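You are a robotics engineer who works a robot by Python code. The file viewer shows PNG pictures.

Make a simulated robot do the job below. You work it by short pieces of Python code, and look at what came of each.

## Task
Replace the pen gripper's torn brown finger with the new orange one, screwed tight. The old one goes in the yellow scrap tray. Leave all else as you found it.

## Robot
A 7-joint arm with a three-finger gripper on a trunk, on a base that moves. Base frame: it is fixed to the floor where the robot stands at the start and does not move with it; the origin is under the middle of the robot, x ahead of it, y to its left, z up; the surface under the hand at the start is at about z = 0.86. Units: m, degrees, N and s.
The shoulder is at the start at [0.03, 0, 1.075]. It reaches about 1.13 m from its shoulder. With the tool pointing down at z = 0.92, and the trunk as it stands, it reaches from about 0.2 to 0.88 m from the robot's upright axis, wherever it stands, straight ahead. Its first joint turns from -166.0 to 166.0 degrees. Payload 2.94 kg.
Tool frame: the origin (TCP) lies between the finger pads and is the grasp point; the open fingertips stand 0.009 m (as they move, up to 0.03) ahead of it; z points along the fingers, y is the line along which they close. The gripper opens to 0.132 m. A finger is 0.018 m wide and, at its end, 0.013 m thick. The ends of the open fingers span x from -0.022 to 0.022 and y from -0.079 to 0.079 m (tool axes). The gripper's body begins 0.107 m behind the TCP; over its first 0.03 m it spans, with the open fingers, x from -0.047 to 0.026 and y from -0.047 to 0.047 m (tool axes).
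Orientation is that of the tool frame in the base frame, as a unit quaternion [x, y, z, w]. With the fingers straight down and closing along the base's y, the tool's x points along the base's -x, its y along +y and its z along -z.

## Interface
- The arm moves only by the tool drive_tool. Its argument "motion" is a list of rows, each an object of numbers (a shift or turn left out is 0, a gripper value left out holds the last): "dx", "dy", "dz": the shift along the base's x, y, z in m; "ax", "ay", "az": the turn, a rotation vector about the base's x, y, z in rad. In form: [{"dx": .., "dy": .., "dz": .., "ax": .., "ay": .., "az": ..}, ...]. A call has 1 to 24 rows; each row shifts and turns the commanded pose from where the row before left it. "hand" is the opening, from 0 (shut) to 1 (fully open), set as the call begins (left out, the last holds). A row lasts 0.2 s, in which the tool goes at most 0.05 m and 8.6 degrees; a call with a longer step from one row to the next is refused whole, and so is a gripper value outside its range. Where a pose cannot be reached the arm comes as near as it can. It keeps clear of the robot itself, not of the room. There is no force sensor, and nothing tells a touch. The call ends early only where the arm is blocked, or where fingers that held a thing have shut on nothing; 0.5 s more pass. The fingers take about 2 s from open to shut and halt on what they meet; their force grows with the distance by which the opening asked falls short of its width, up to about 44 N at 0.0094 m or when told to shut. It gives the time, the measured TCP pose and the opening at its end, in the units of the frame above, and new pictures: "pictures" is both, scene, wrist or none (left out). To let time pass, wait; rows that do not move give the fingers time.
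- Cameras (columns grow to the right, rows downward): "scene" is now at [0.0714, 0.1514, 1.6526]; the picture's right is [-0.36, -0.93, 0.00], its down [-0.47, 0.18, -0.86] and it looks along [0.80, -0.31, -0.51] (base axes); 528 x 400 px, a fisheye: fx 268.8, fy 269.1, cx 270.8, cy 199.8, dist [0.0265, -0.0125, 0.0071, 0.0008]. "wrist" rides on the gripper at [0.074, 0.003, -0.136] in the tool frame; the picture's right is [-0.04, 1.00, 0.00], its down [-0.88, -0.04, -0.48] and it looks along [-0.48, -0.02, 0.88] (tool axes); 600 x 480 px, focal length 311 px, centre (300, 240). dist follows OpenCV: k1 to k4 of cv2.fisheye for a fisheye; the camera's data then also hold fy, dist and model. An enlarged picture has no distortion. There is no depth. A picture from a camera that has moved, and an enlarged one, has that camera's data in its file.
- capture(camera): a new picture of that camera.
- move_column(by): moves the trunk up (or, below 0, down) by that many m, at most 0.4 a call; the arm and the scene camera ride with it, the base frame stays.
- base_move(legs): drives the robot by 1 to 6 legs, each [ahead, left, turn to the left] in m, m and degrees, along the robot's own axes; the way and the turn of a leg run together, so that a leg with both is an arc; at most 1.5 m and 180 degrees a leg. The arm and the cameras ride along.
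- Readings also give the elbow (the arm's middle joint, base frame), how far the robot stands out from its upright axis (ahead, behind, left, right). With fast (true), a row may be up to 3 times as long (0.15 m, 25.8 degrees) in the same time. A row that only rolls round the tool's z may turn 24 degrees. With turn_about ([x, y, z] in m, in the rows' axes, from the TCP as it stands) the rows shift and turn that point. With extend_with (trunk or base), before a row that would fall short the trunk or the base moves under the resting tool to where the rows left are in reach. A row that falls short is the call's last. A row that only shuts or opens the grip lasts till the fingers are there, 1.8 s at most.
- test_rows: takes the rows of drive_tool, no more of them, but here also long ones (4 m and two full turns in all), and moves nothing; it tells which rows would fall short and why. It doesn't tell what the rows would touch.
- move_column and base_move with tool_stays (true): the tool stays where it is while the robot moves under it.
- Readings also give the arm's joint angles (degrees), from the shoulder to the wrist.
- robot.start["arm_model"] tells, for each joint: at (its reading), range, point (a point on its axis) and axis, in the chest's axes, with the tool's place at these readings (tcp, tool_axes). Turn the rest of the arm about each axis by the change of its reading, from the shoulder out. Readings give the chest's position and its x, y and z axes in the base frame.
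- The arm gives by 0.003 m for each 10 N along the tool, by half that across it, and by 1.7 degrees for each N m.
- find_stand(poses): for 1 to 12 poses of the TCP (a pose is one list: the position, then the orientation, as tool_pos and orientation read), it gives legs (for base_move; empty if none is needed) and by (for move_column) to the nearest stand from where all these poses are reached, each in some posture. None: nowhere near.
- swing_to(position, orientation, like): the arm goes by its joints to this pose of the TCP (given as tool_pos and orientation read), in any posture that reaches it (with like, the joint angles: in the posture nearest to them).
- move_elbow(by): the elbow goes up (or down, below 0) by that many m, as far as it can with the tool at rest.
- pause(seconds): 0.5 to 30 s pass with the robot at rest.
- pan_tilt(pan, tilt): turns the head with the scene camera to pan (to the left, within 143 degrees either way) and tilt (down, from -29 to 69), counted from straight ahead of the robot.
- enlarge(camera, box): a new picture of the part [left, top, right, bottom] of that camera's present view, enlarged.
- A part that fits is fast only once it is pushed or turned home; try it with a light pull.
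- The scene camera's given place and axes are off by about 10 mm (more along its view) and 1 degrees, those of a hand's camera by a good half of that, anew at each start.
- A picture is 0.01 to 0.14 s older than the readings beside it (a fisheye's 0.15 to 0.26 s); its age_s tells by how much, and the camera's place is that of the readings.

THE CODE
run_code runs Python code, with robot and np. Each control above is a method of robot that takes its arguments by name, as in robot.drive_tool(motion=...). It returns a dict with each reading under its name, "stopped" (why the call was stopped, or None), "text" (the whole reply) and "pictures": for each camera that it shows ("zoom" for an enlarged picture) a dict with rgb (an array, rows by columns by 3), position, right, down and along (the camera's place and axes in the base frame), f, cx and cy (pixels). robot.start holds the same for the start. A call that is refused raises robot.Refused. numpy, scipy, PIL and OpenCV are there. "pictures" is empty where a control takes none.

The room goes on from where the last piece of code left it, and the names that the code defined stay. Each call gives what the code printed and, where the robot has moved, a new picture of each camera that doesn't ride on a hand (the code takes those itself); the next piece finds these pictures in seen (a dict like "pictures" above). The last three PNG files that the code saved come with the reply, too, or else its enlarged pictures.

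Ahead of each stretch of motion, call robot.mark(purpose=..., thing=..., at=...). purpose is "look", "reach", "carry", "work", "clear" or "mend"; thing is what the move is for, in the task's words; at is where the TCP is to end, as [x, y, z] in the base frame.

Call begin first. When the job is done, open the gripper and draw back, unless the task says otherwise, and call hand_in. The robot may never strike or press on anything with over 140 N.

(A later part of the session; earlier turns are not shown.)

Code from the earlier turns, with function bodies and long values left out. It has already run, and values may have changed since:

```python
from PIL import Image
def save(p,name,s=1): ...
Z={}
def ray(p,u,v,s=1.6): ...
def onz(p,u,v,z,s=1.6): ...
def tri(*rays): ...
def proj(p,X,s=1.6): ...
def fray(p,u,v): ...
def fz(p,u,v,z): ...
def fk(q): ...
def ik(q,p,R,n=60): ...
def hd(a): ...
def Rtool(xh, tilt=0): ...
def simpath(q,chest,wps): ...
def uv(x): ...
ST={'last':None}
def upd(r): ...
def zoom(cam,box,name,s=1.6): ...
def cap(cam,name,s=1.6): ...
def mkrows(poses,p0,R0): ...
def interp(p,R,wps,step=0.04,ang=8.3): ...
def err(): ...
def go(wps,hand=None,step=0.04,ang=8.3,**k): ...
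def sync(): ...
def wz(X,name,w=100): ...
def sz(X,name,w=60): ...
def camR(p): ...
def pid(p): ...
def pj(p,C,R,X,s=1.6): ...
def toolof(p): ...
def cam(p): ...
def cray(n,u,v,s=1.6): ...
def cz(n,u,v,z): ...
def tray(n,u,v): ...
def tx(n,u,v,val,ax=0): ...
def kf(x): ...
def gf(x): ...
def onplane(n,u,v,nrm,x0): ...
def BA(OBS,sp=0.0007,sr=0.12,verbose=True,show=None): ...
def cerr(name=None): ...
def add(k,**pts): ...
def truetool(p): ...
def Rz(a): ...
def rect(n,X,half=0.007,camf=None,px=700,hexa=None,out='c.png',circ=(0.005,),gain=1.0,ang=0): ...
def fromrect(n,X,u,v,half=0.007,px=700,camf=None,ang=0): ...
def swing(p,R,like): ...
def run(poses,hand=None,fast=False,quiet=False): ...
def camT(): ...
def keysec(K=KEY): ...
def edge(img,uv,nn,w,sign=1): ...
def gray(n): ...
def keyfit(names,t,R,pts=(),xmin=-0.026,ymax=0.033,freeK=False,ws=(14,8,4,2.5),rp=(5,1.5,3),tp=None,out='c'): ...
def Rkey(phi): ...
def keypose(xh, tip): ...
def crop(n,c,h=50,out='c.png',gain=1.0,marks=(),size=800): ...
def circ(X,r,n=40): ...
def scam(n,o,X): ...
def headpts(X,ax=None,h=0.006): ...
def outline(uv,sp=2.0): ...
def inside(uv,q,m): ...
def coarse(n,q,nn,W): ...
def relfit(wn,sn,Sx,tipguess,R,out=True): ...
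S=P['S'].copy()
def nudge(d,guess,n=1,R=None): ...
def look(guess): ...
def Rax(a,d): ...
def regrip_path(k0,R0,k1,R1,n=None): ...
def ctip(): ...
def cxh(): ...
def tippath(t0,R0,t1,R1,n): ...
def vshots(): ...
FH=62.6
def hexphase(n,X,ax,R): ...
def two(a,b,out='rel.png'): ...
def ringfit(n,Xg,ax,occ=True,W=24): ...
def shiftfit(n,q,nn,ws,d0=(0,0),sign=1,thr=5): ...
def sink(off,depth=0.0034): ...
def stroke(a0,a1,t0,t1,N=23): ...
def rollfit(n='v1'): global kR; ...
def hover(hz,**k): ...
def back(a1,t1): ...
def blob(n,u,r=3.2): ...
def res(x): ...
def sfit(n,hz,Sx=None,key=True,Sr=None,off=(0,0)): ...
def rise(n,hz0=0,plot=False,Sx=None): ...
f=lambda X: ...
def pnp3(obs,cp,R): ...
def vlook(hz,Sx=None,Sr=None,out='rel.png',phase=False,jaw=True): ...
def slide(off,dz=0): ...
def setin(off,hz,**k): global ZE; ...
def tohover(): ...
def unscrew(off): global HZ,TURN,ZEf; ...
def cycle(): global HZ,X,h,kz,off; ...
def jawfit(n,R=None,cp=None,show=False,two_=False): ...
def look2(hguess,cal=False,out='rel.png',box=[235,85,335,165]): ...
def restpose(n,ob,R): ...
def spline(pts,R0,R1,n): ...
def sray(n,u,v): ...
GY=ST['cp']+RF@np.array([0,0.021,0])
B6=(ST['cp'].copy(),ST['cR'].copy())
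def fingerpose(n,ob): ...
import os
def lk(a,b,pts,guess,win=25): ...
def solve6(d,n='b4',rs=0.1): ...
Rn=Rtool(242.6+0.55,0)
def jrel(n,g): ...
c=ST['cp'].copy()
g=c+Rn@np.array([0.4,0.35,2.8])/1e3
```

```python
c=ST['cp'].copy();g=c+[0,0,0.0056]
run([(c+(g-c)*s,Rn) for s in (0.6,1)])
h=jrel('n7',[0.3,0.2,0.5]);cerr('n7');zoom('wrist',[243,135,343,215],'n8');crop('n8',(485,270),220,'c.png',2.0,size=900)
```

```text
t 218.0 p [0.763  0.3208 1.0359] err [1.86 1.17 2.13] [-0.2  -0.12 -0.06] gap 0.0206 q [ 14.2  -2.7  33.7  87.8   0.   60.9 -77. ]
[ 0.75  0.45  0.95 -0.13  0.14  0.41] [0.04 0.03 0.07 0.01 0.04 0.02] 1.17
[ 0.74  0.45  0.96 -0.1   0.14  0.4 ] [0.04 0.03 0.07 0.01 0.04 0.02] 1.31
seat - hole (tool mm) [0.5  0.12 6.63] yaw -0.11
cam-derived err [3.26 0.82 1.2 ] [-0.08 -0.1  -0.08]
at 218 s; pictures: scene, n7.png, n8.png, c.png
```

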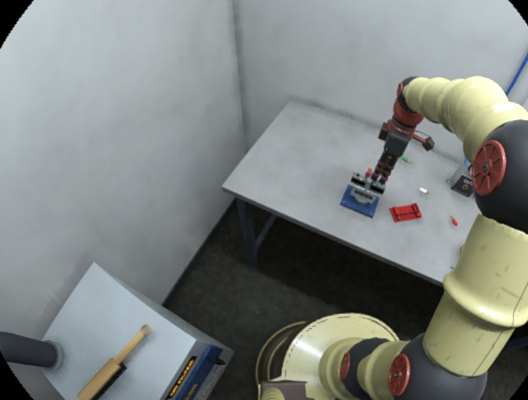

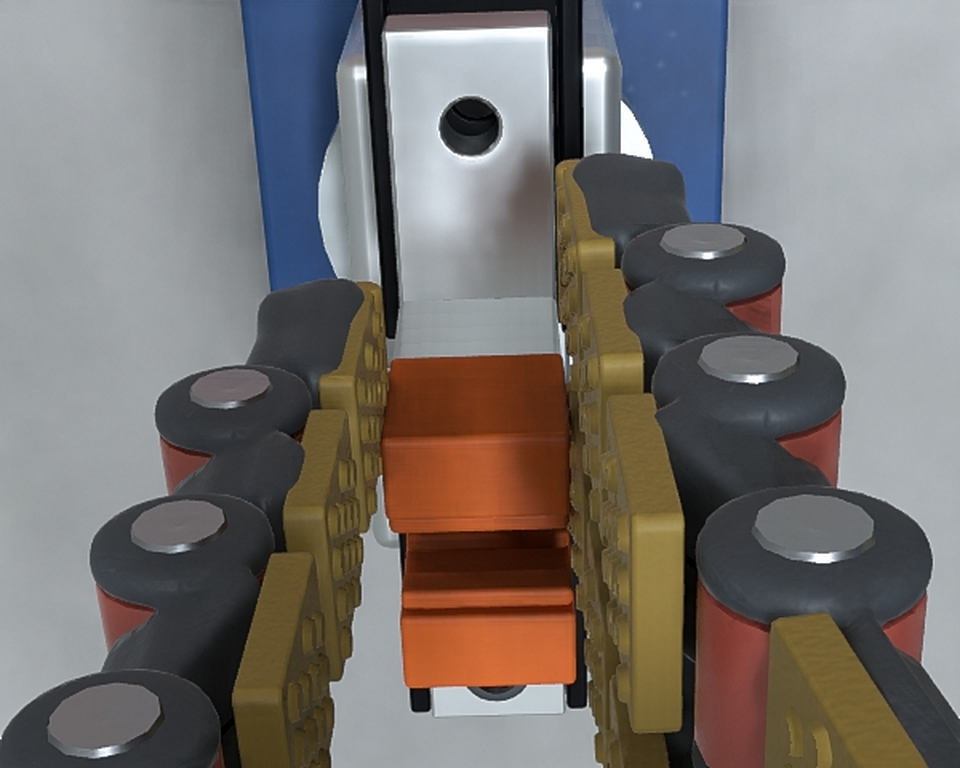

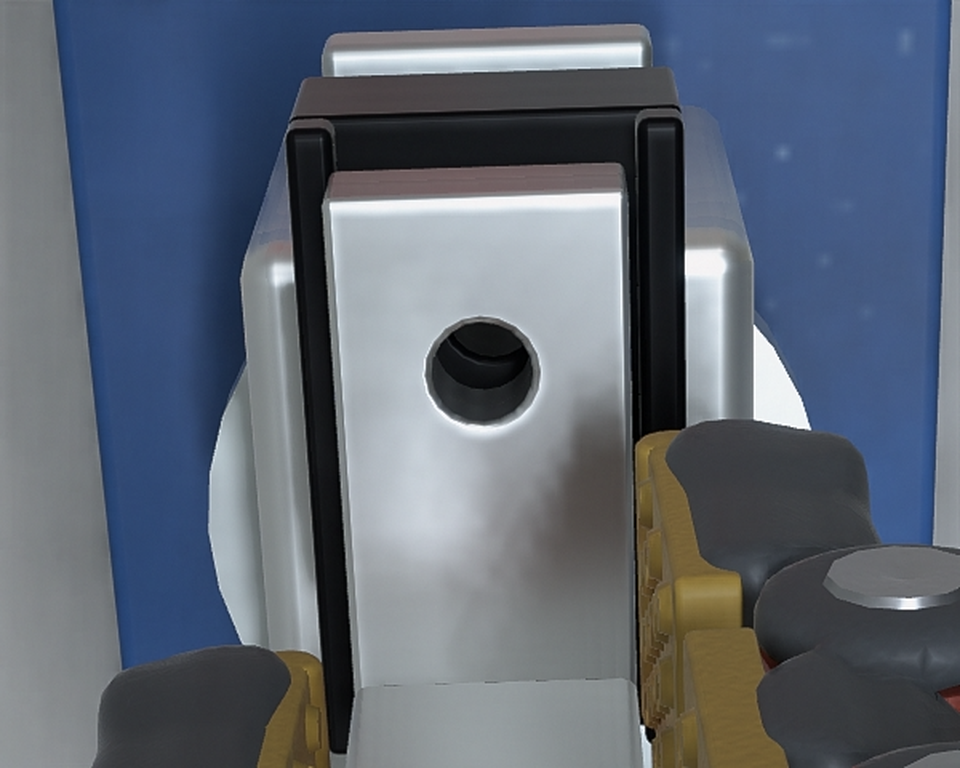

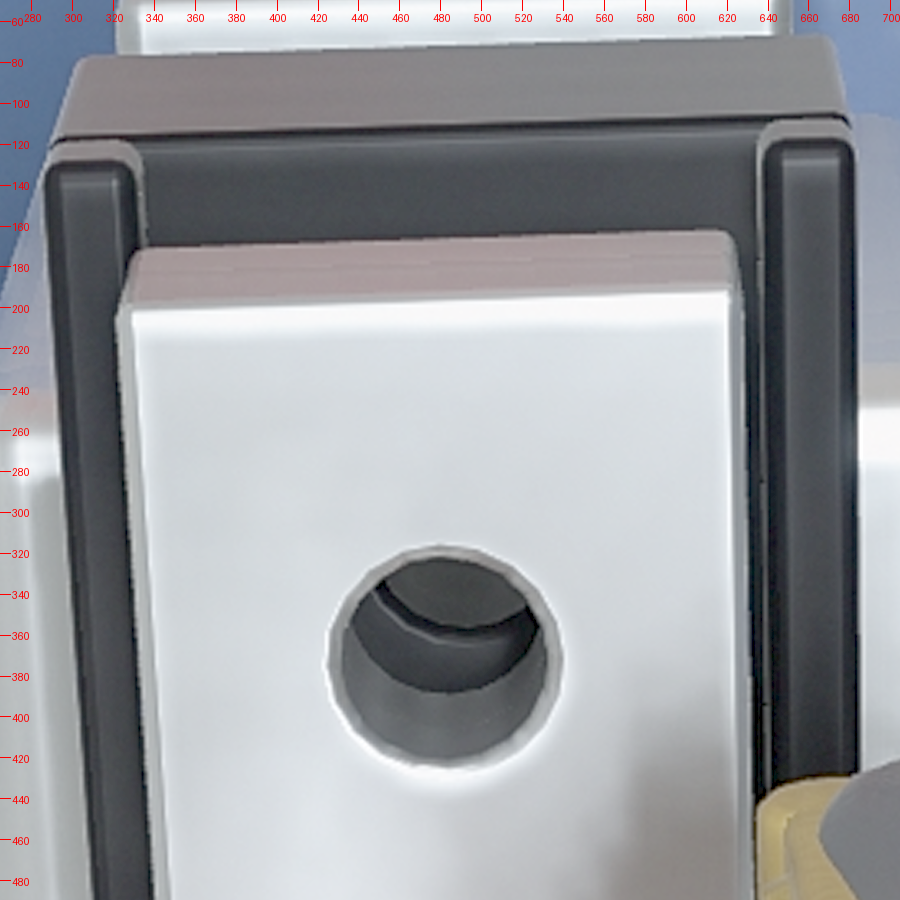

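```python
c=ST['cp'].copy();g=c+Rn@np.array([0.3,0.3,-1.7])/1e3
run([(c+(g-c)*s,Rn) for s in (0.7,1)])
h=jrel('n7',[0.3,0.2,1.2]);cerr('n7');zoom('wrist',[243,135,343,215],'n8');crop('n8',(485,270),220,'c.png',2.0,size=900);os.remove('n7.png')
```

```text
t 219.3 p [0.7611 0.3201 1.035 ] err [ 0.37  0.6  -0.47] [ 0.04  0.16 -0.22] gap 0.0206 q [ 14.4  -2.9  33.7  88.   -0.1  61.1 -77.1]
[-0.81 -1.12  1.43 -0.09  0.07  0.31] [0.04 0.03 0.07 0.01 0.04 0.02] 5.88
[-1.01 -1.07  1.77  0.12  0.09  0.43] [0.04 0.03 0.07 0.01 0.04 0.02] 0.35
seat - hole (tool mm) [-1.26 -1.39  7.43] yaw -0.08
cam-derived err [0.16 0.5  0.71] [-0.12  0.13 -0.03]
at 219 s; pictures: scene, n8.png, c.png
```

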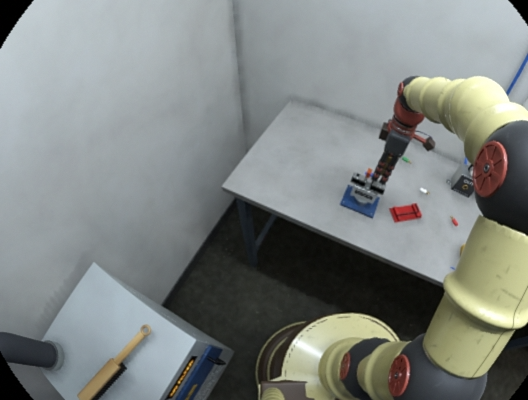

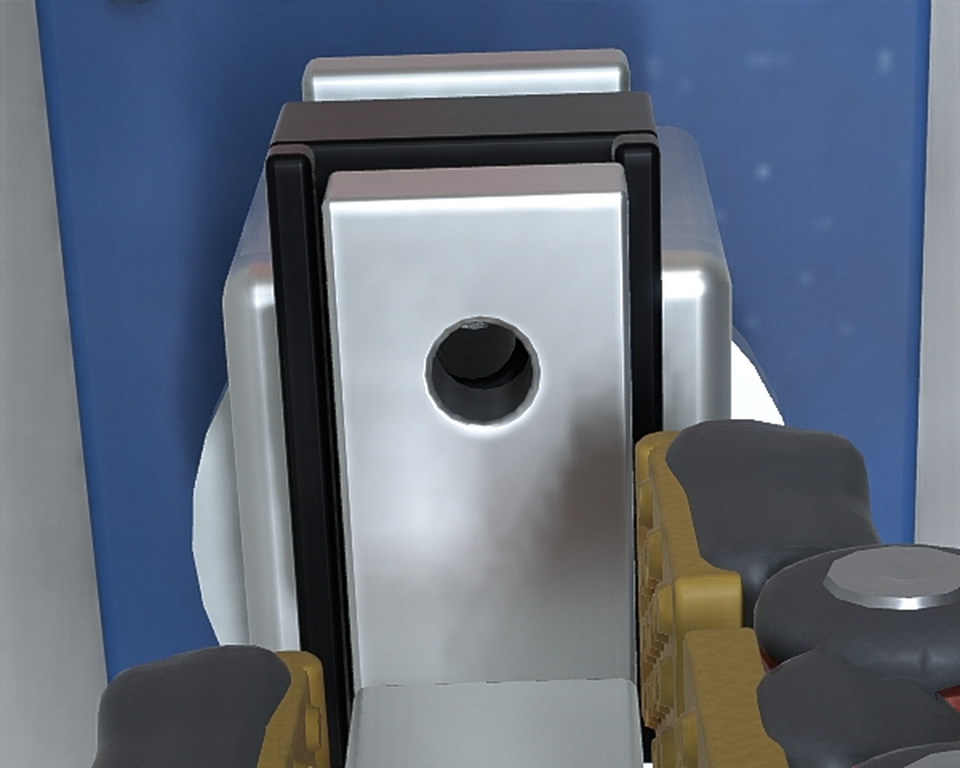

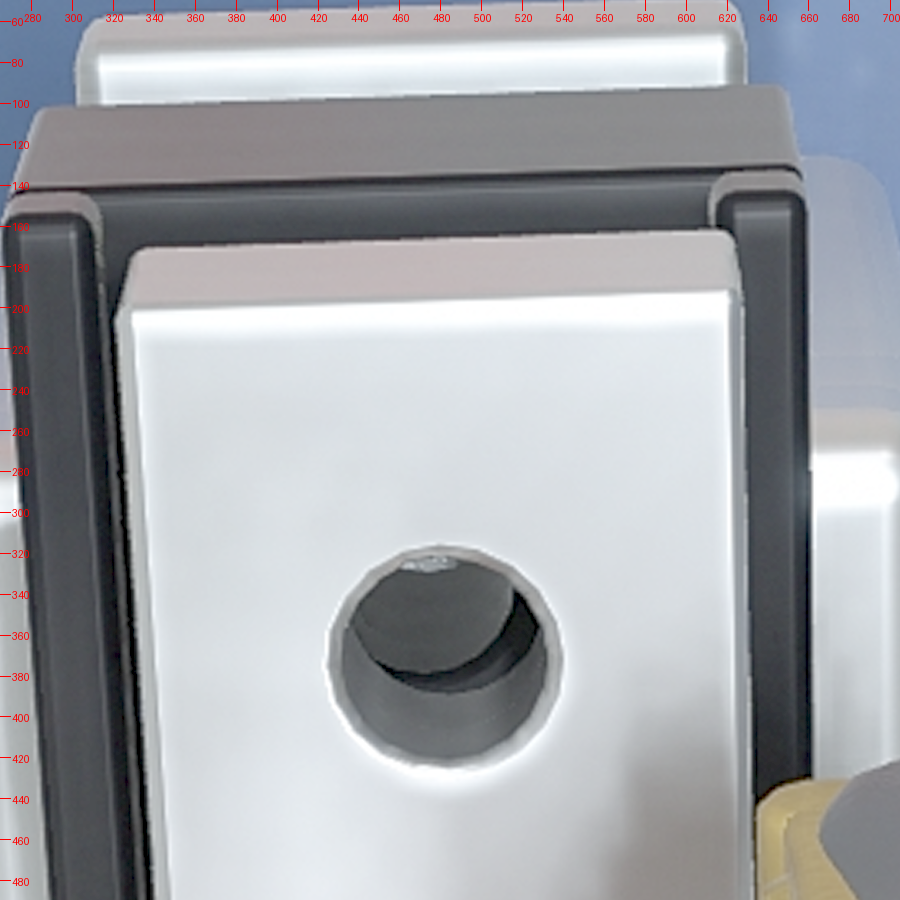

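```python
def jlook(g):
    h=jrel('n7',g);cerr('n7');zoom('wrist',[243,135,343,215],'n8');crop('n8',(485,270),220,'c.png',2.0,size=900);os.remove('n7.png');return h
c=ST['cp'].copy();l=Rn@np.array([-0.9,-1.0,0])/1e3
run([(c+l*0.8,Rn),(c+l-[0,0,0.0002],Rn),(c+l-[0,0,0.0014],Rn)])
h=jlook([0,0,0.6])
```

```text
t 220.4 p [0.7618 0.3202 1.0345] err [-0.23  0.35  0.43] [ 0.04  0.16 -0.22] gap 0.0206 q [ 14.3  -2.7  33.7  87.8  -0.1  61.1 -77.1]
[-0.24  0.17  0.78 -0.    0.11  0.36] [0.04 0.03 0.07 0.01 0.04 0.02] 1.0
[-0.26  0.14  0.83  0.04  0.1   0.36] [0.04 0.03 0.07 0.01 0.04 0.02] 1.27
seat - hole (tool mm) [-0.5  -0.19  6.49] yaw -0.15
cam-derived err [0.56 0.63 1.66] [-0.16  0.14 -0.04]
at 220 s; pictures: scene, n8.png, c.png
```

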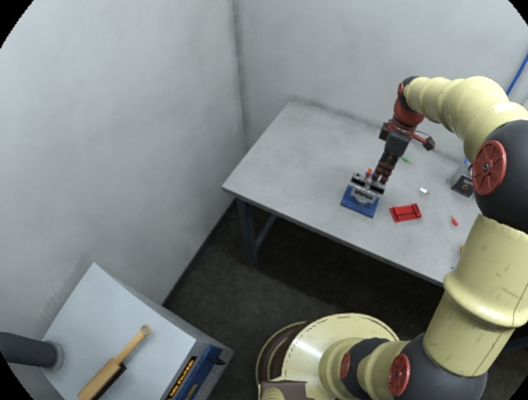

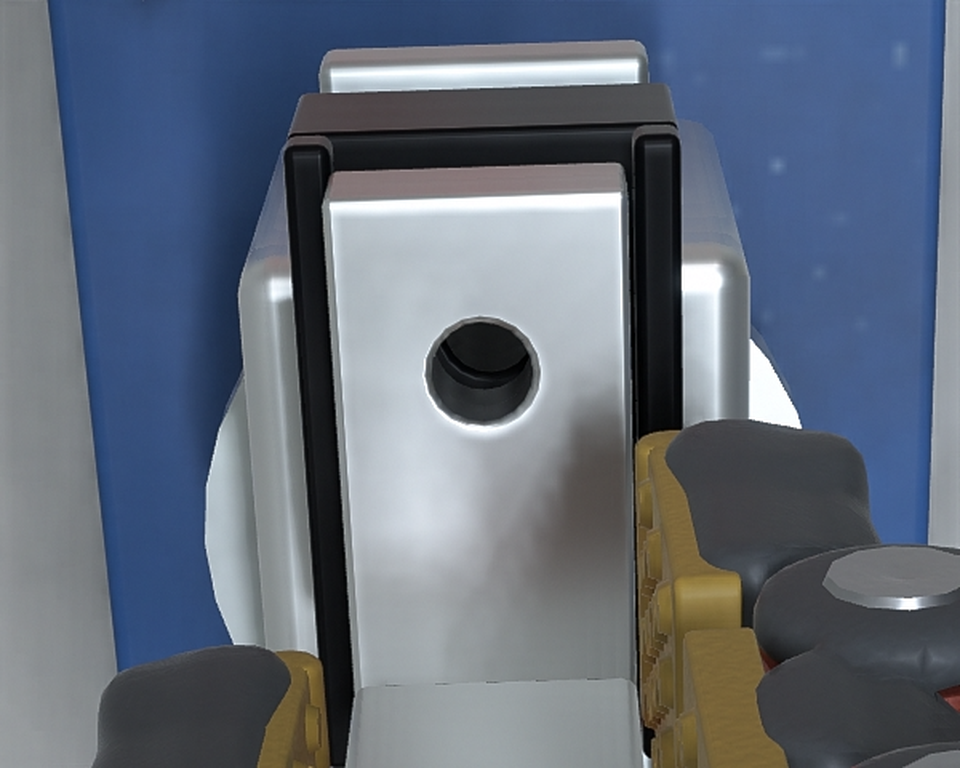

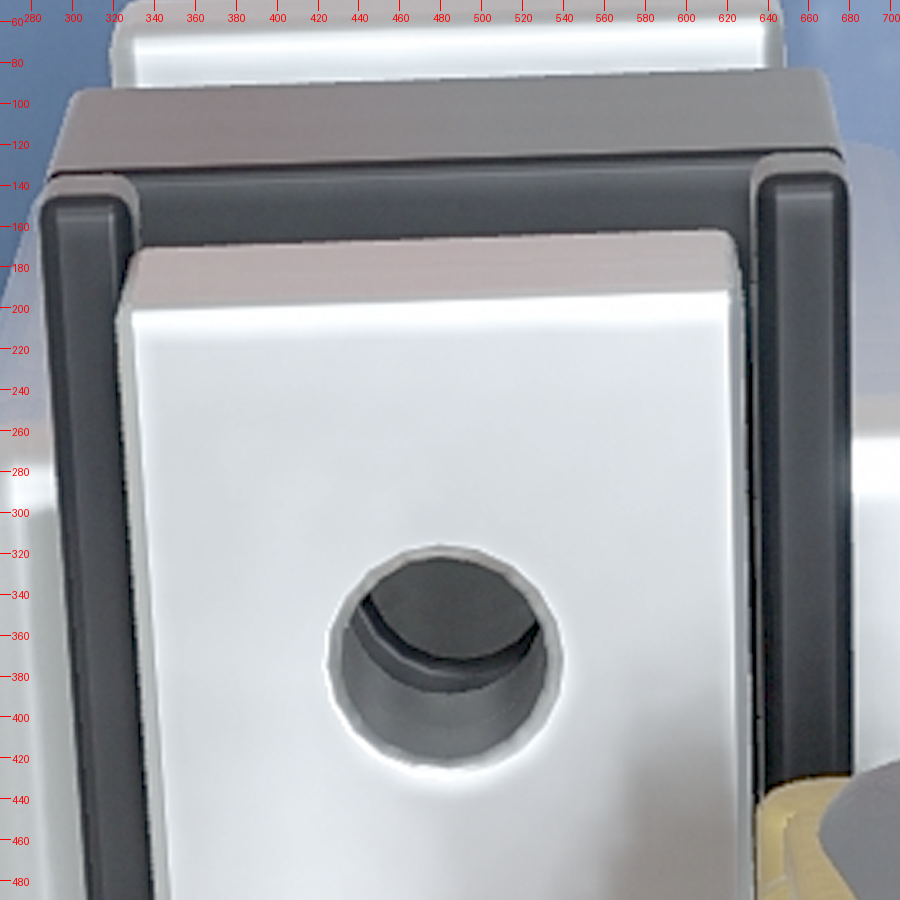

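```python
c=ST['cp'].copy();l=Rn@np.array([-0.1,0.28,0])/1e3
run([(c+l+[0,0,0.0002],Rn),(c+l-[0,0,0.0008],Rn),(c+l-[0,0,0.002],Rn)])
h=jlook([0,0,-1.0])
```

```text
t 221.2 p [0.7622 0.3214 1.0323] err [0.37 1.33 0.23] [ 0.04  0.16 -0.22] gap 0.0206 q [ 14.3  -2.6  33.8  87.9  -0.1  60.9 -77. ]
[ 0.34  0.03 -1.06  0.08  0.06  0.43] [0.04 0.03 0.07 0.01 0.04 0.02] 0.95
[ 0.4   0.04 -1.2   0.07  0.1   0.44] [0.04 0.03 0.07 0.01 0.04 0.02] 0.66
seat - hole (tool mm) [ 0.16 -0.29  4.46] yaw -0.07
cam-derived err [1.14 1.27 0.77] [-0.12  0.19  0.05]
at 221 s; pictures: scene, n8.png, c.png
```

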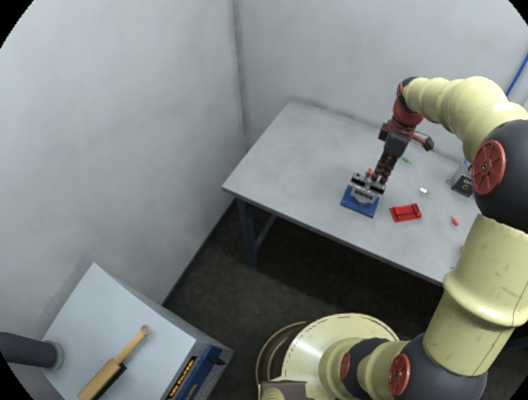

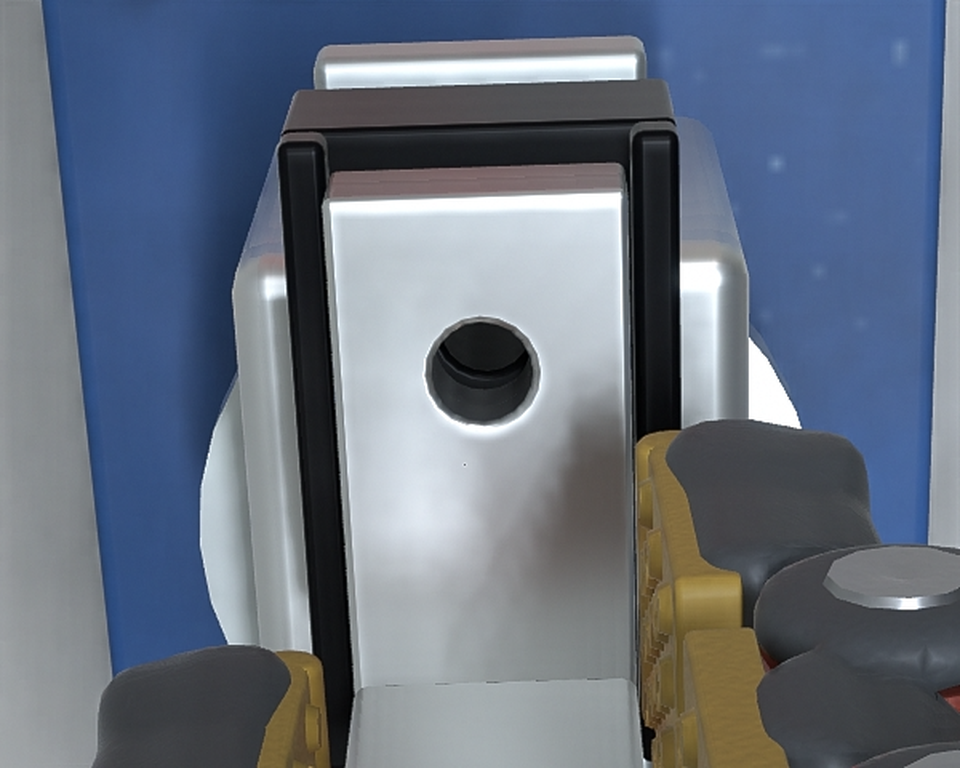

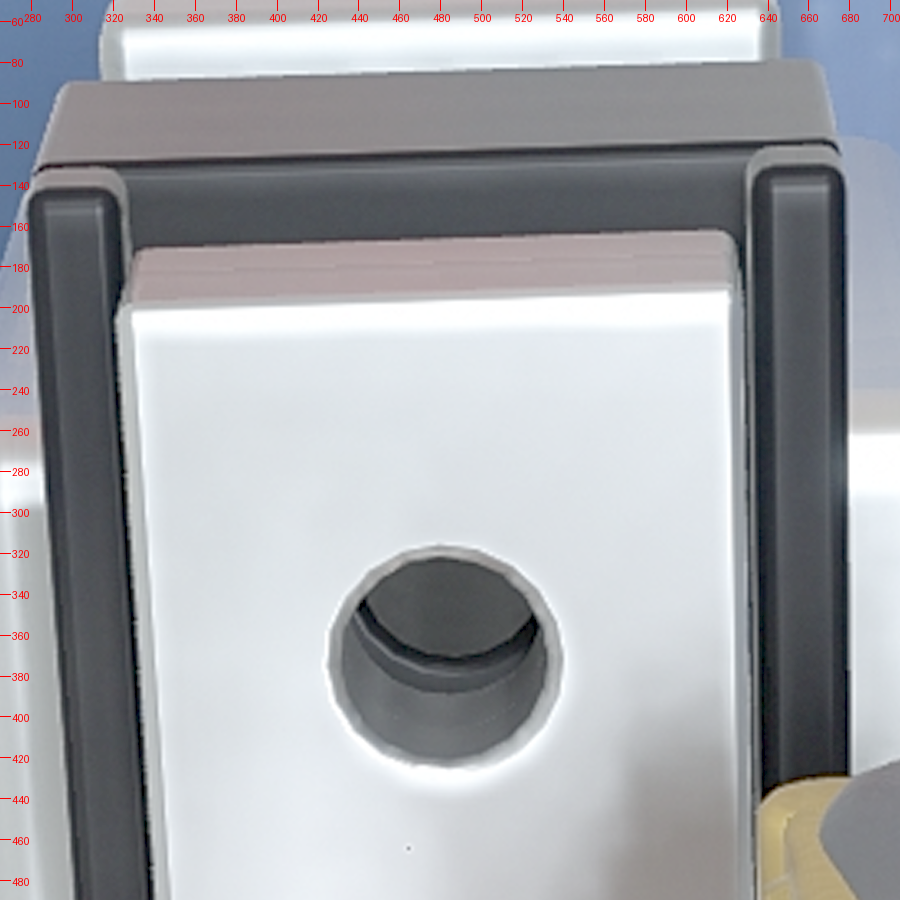

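```python
c=ST['cp'].copy();l=Rn@np.array([0.35,0.0,0])/1e3
run([(c+l-[0,0,0.0002],Rn),(c+l-[0,0,0.0013],Rn)])
h=jlook([0,0,-2.3])
```

```text
t 222.1 p [0.7617 0.3211 1.0318] err [0.03 1.35 1.03] [-0.12  0.2  -0.22] gap 0.0206 q [ 14.3  -2.6  33.8  87.9  -0.1  60.8 -77. ]
[ 0.1   0.18 -2.03  0.14  0.05  0.43] [0.04 0.03 0.07 0.01 0.04 0.02] 1.18
[ 0.16  0.2  -2.09  0.11  0.04  0.45] [0.04 0.03 0.07 0.01 0.04 0.02] 1.17
seat - hole (tool mm) [-0.08 -0.13  3.57] yaw -0.06
cam-derived err [ 1.65 -0.42  1.16] [-0.2   0.23 -0.15]
at 222 s; pictures: scene, n8.png, c.png
```

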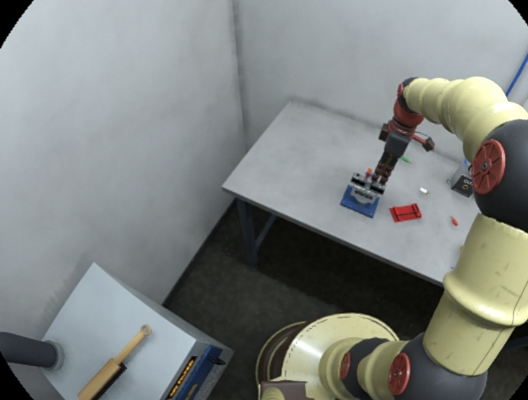

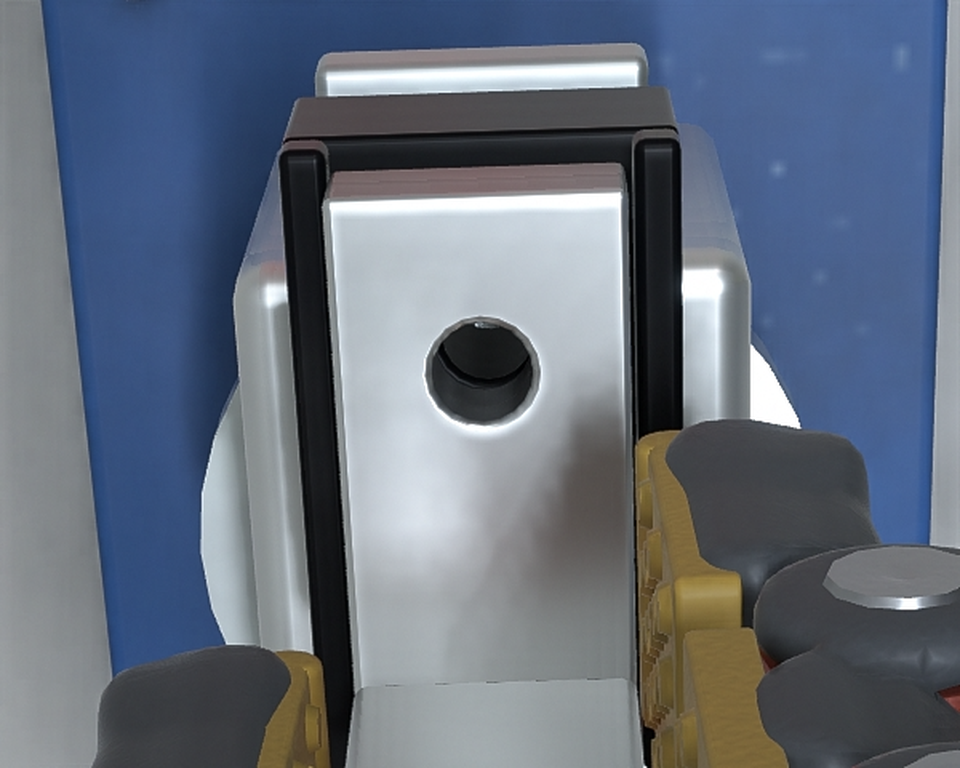

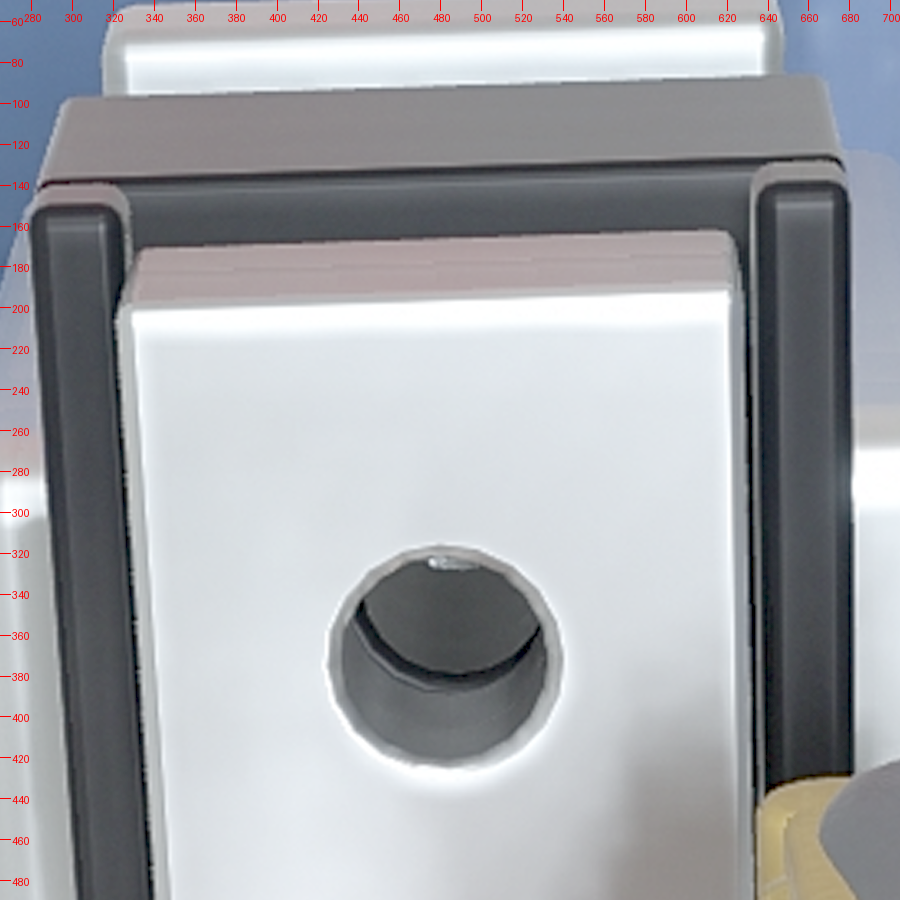

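```python
sz(S+[0,0,0.0]+0.012*hd(FH),'ss',60)
crop('ss',(310,420),250,'c.png',2.0,size=1100);os.remove('ss.png')
crop('b3',(470,110),130,'a.png',2.0,size=700);crop('n7',(470,110),130,'b.png',2.0,size=700)
Image.fromarray(np.hstack([np.array(Image.open(f)) for f in ('a.png','b.png')])).save('rel.png');os.remove('a.png');os.remove('b.png')
```

```text
at 222 s; pictures: c.png, rel.png
```

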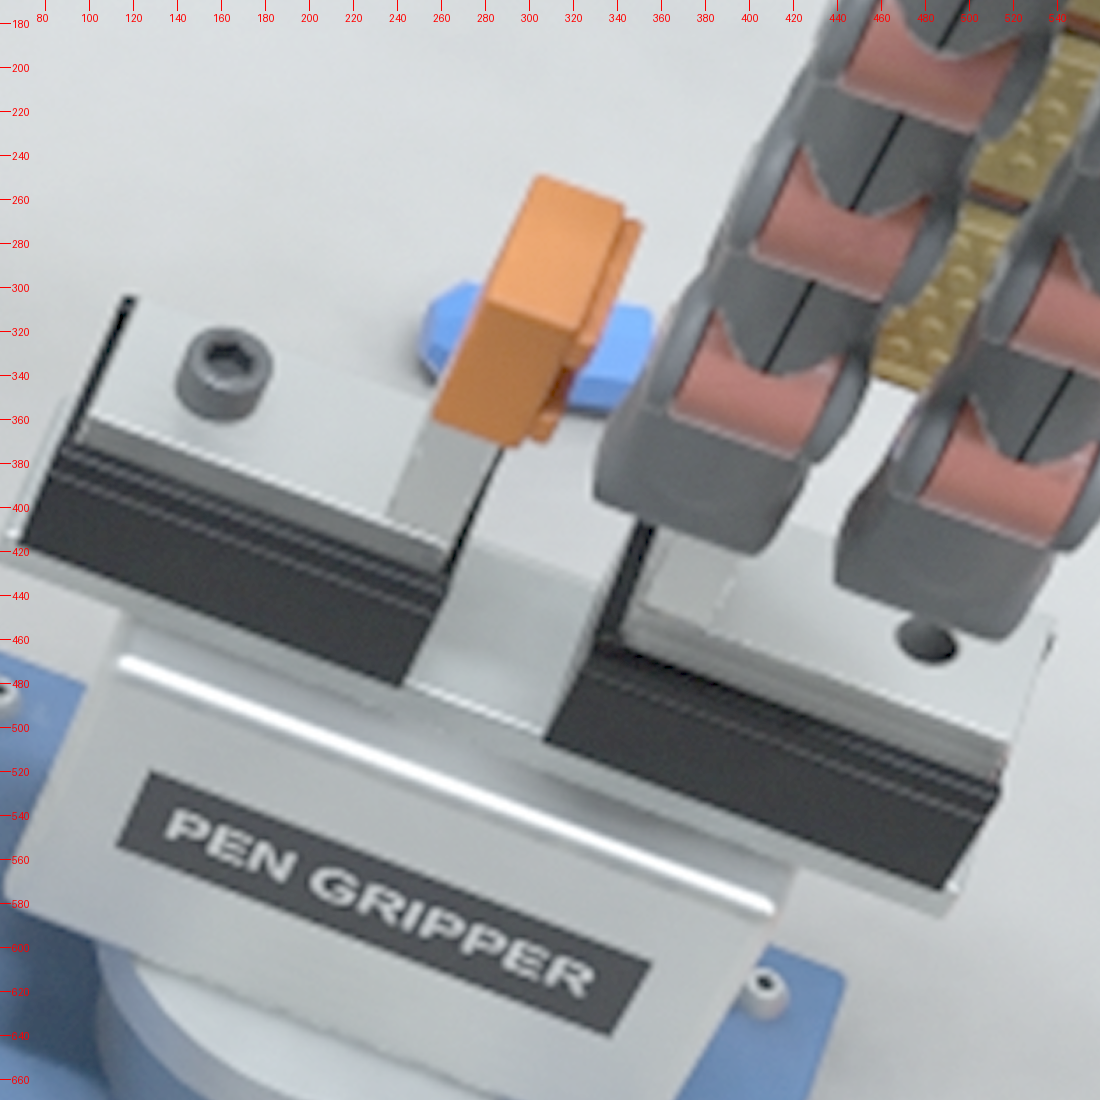

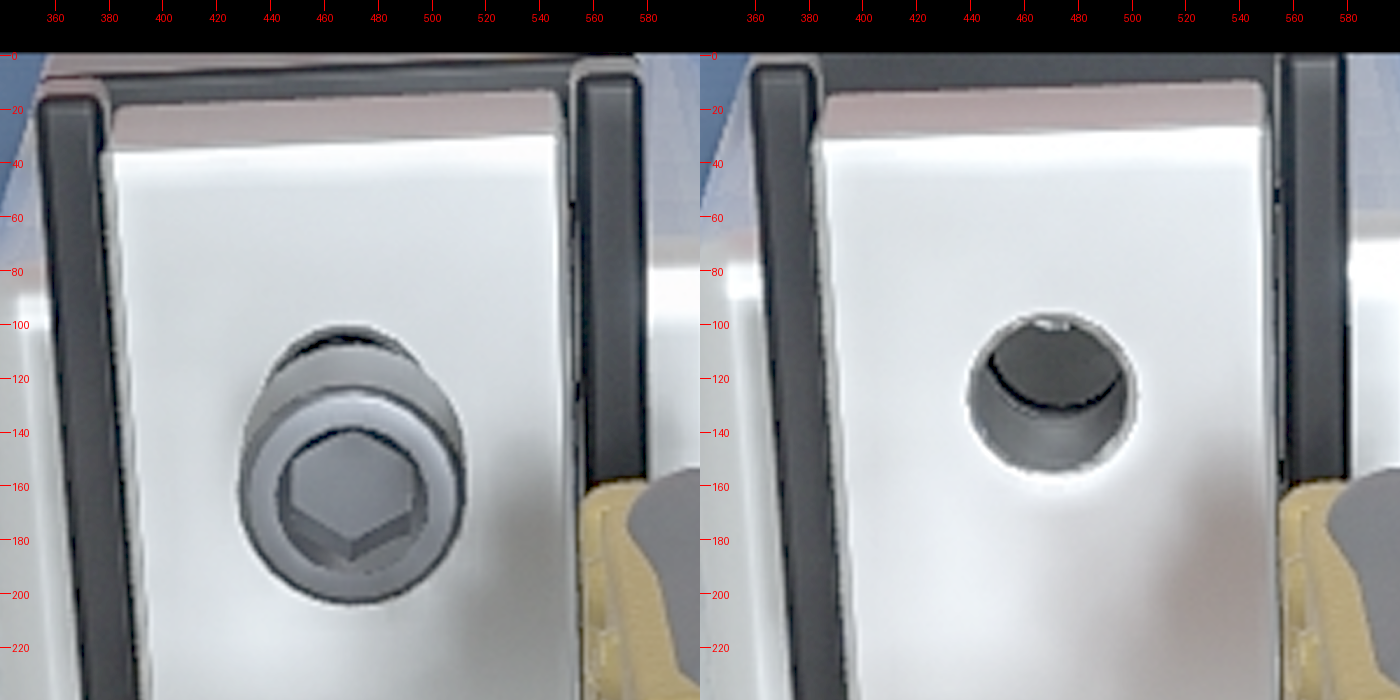

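```python
c=ST['cp'].copy();l=Rn@np.array([0.0,0.1,0])/1e3
run([(c+l-[0,0,0.0008],Rn),(c+l-[0,0,0.0016],Rn)])
h=jlook([0,0,-3]);os.remove('n8.png')
sz(S+[0,0,0.0]+0.012*hd(FH),'ss',60)
crop('ss',(310,420),250,'a.png',2.0,size=1100);os.remove('ss.png')
```

```text
t 222.7 p [0.7618 0.3204 1.0309] err [0.22 0.6  1.73] [ 0.04  0.16 -0.22] gap 0.0206 q [ 14.3  -2.5  33.9  87.9  -0.1  60.6 -77. ]
[ 0.01  0.19 -3.28  0.09  0.07  0.42] [0.04 0.03 0.07 0.01 0.04 0.02] 0.72
[ 0.05  0.2  -3.33  0.14  0.07  0.44] [0.04 0.03 0.07 0.01 0.04 0.02] 0.85
seat - hole (tool mm) [-0.2  -0.13  2.33] yaw -0.07
cam-derived err [2.33 1.26 2.22] [-0.02  0.13 -0.13]
at 223 s; pictures: scene, c.png, a.png
```

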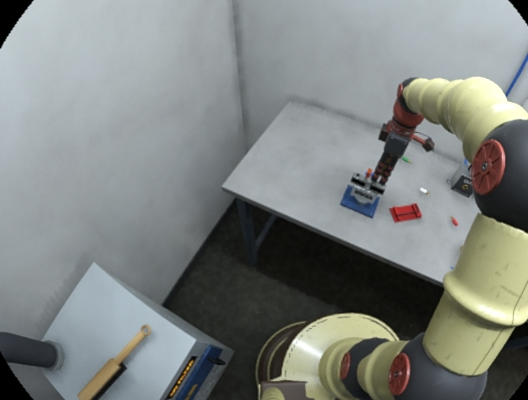

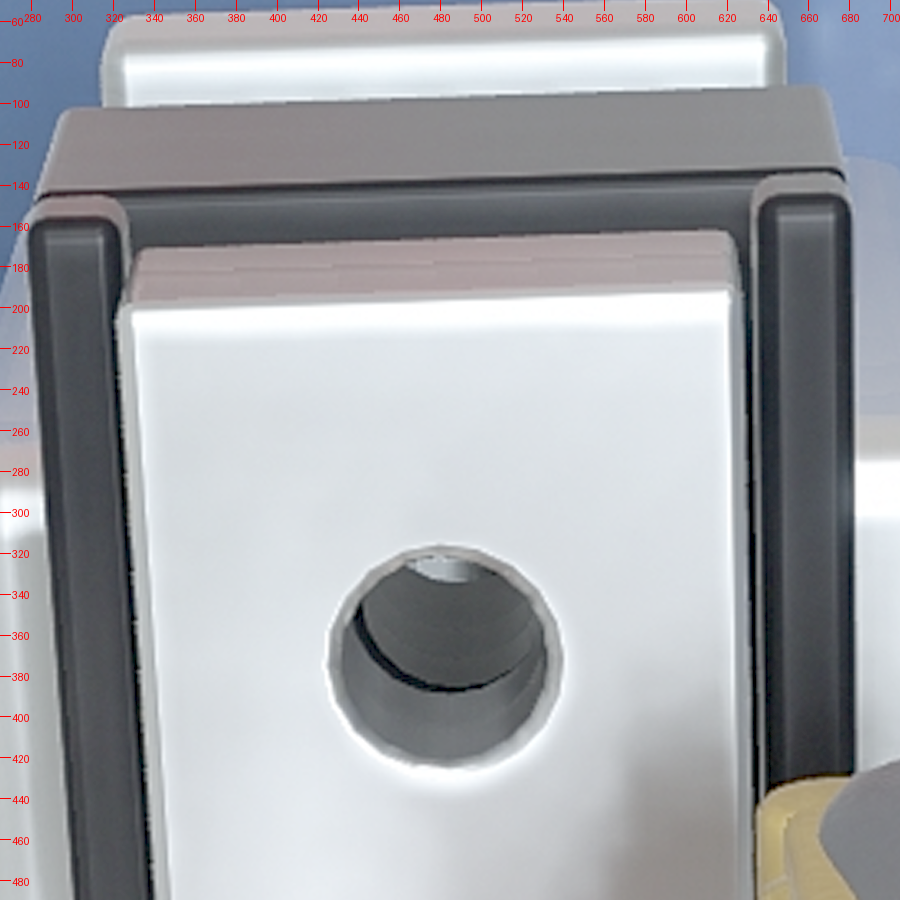

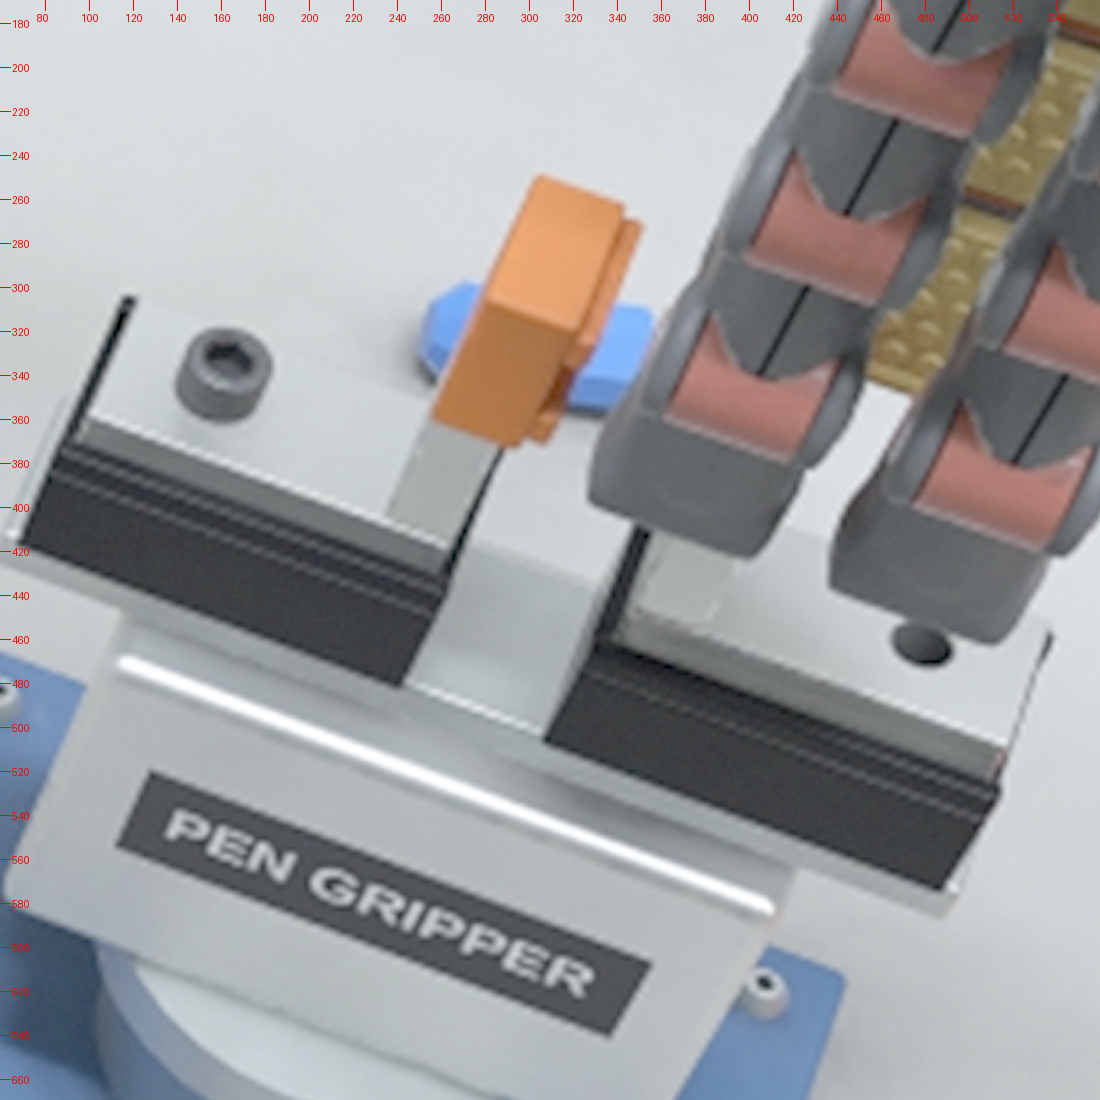

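```python
t5,R5=toolof(Z['b5']);SY=t5+R5@tx('b5',464,166,0.0428,2);print(SY,t5,GY,B6)
sz(SY,'yt3',60)
```

```text
[ 0.5046 -0.0482  0.8796] [ 0.5124 -0.0323  0.9224] [ 0.5114 -0.0329  0.9205] (array([ 0.5114, -0.0329,  0.9525]), array([[-0.4602, -0.8878,  0.    ],
       [-0.8878,  0.4602,  0.    ],
       [ 0.    ,  0.    , -1.    ]]))
at 223 s; pictures: yt3.png
```

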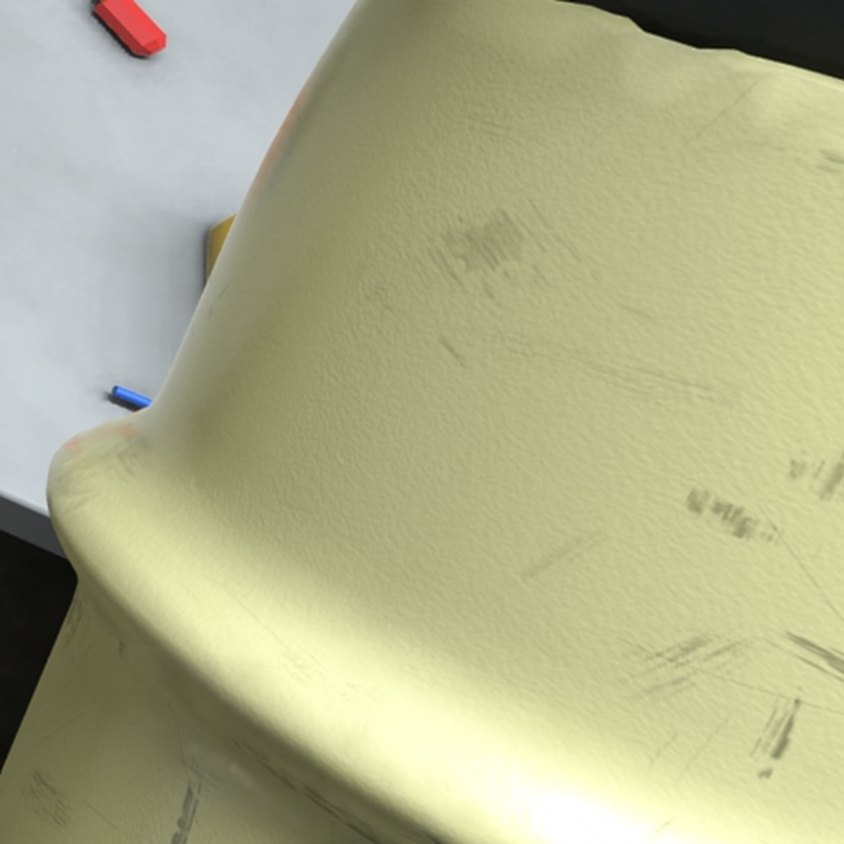

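View /workdir/runs/start0/b6.png

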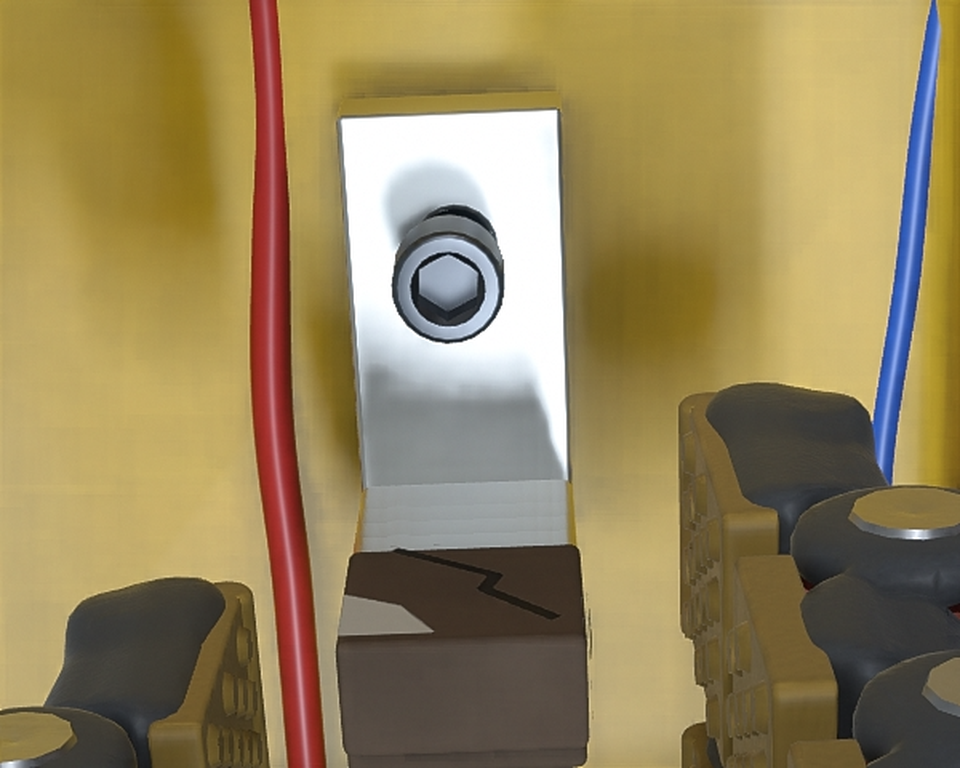

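```python
Z['nseat']=Z['n8'];NSEAT=(ST['cp'].copy(),ST['cR'].copy())
robot.mark(purpose='clear',thing='new orange finger',at=list(map(float,ST['cp']+[0,0,0.04])))
run([(ST['cp'].copy(),Rn)],hand=0.030/0.132)
zoom('wrist',[243,135,343,215],'n8');crop('n8',(485,270),220,'c.png',2.0,size=900)
```

```text
t 223.5 p [0.7624 0.319  1.0289] err [ 0.82 -0.8  -0.27] [ 0.04  0.16 -0.22] gap 0.0296 q [ 14.4  -2.5  34.   87.9  -0.1  60.5 -77.1]
at 224 s; pictures: scene, n8.png, c.png
```

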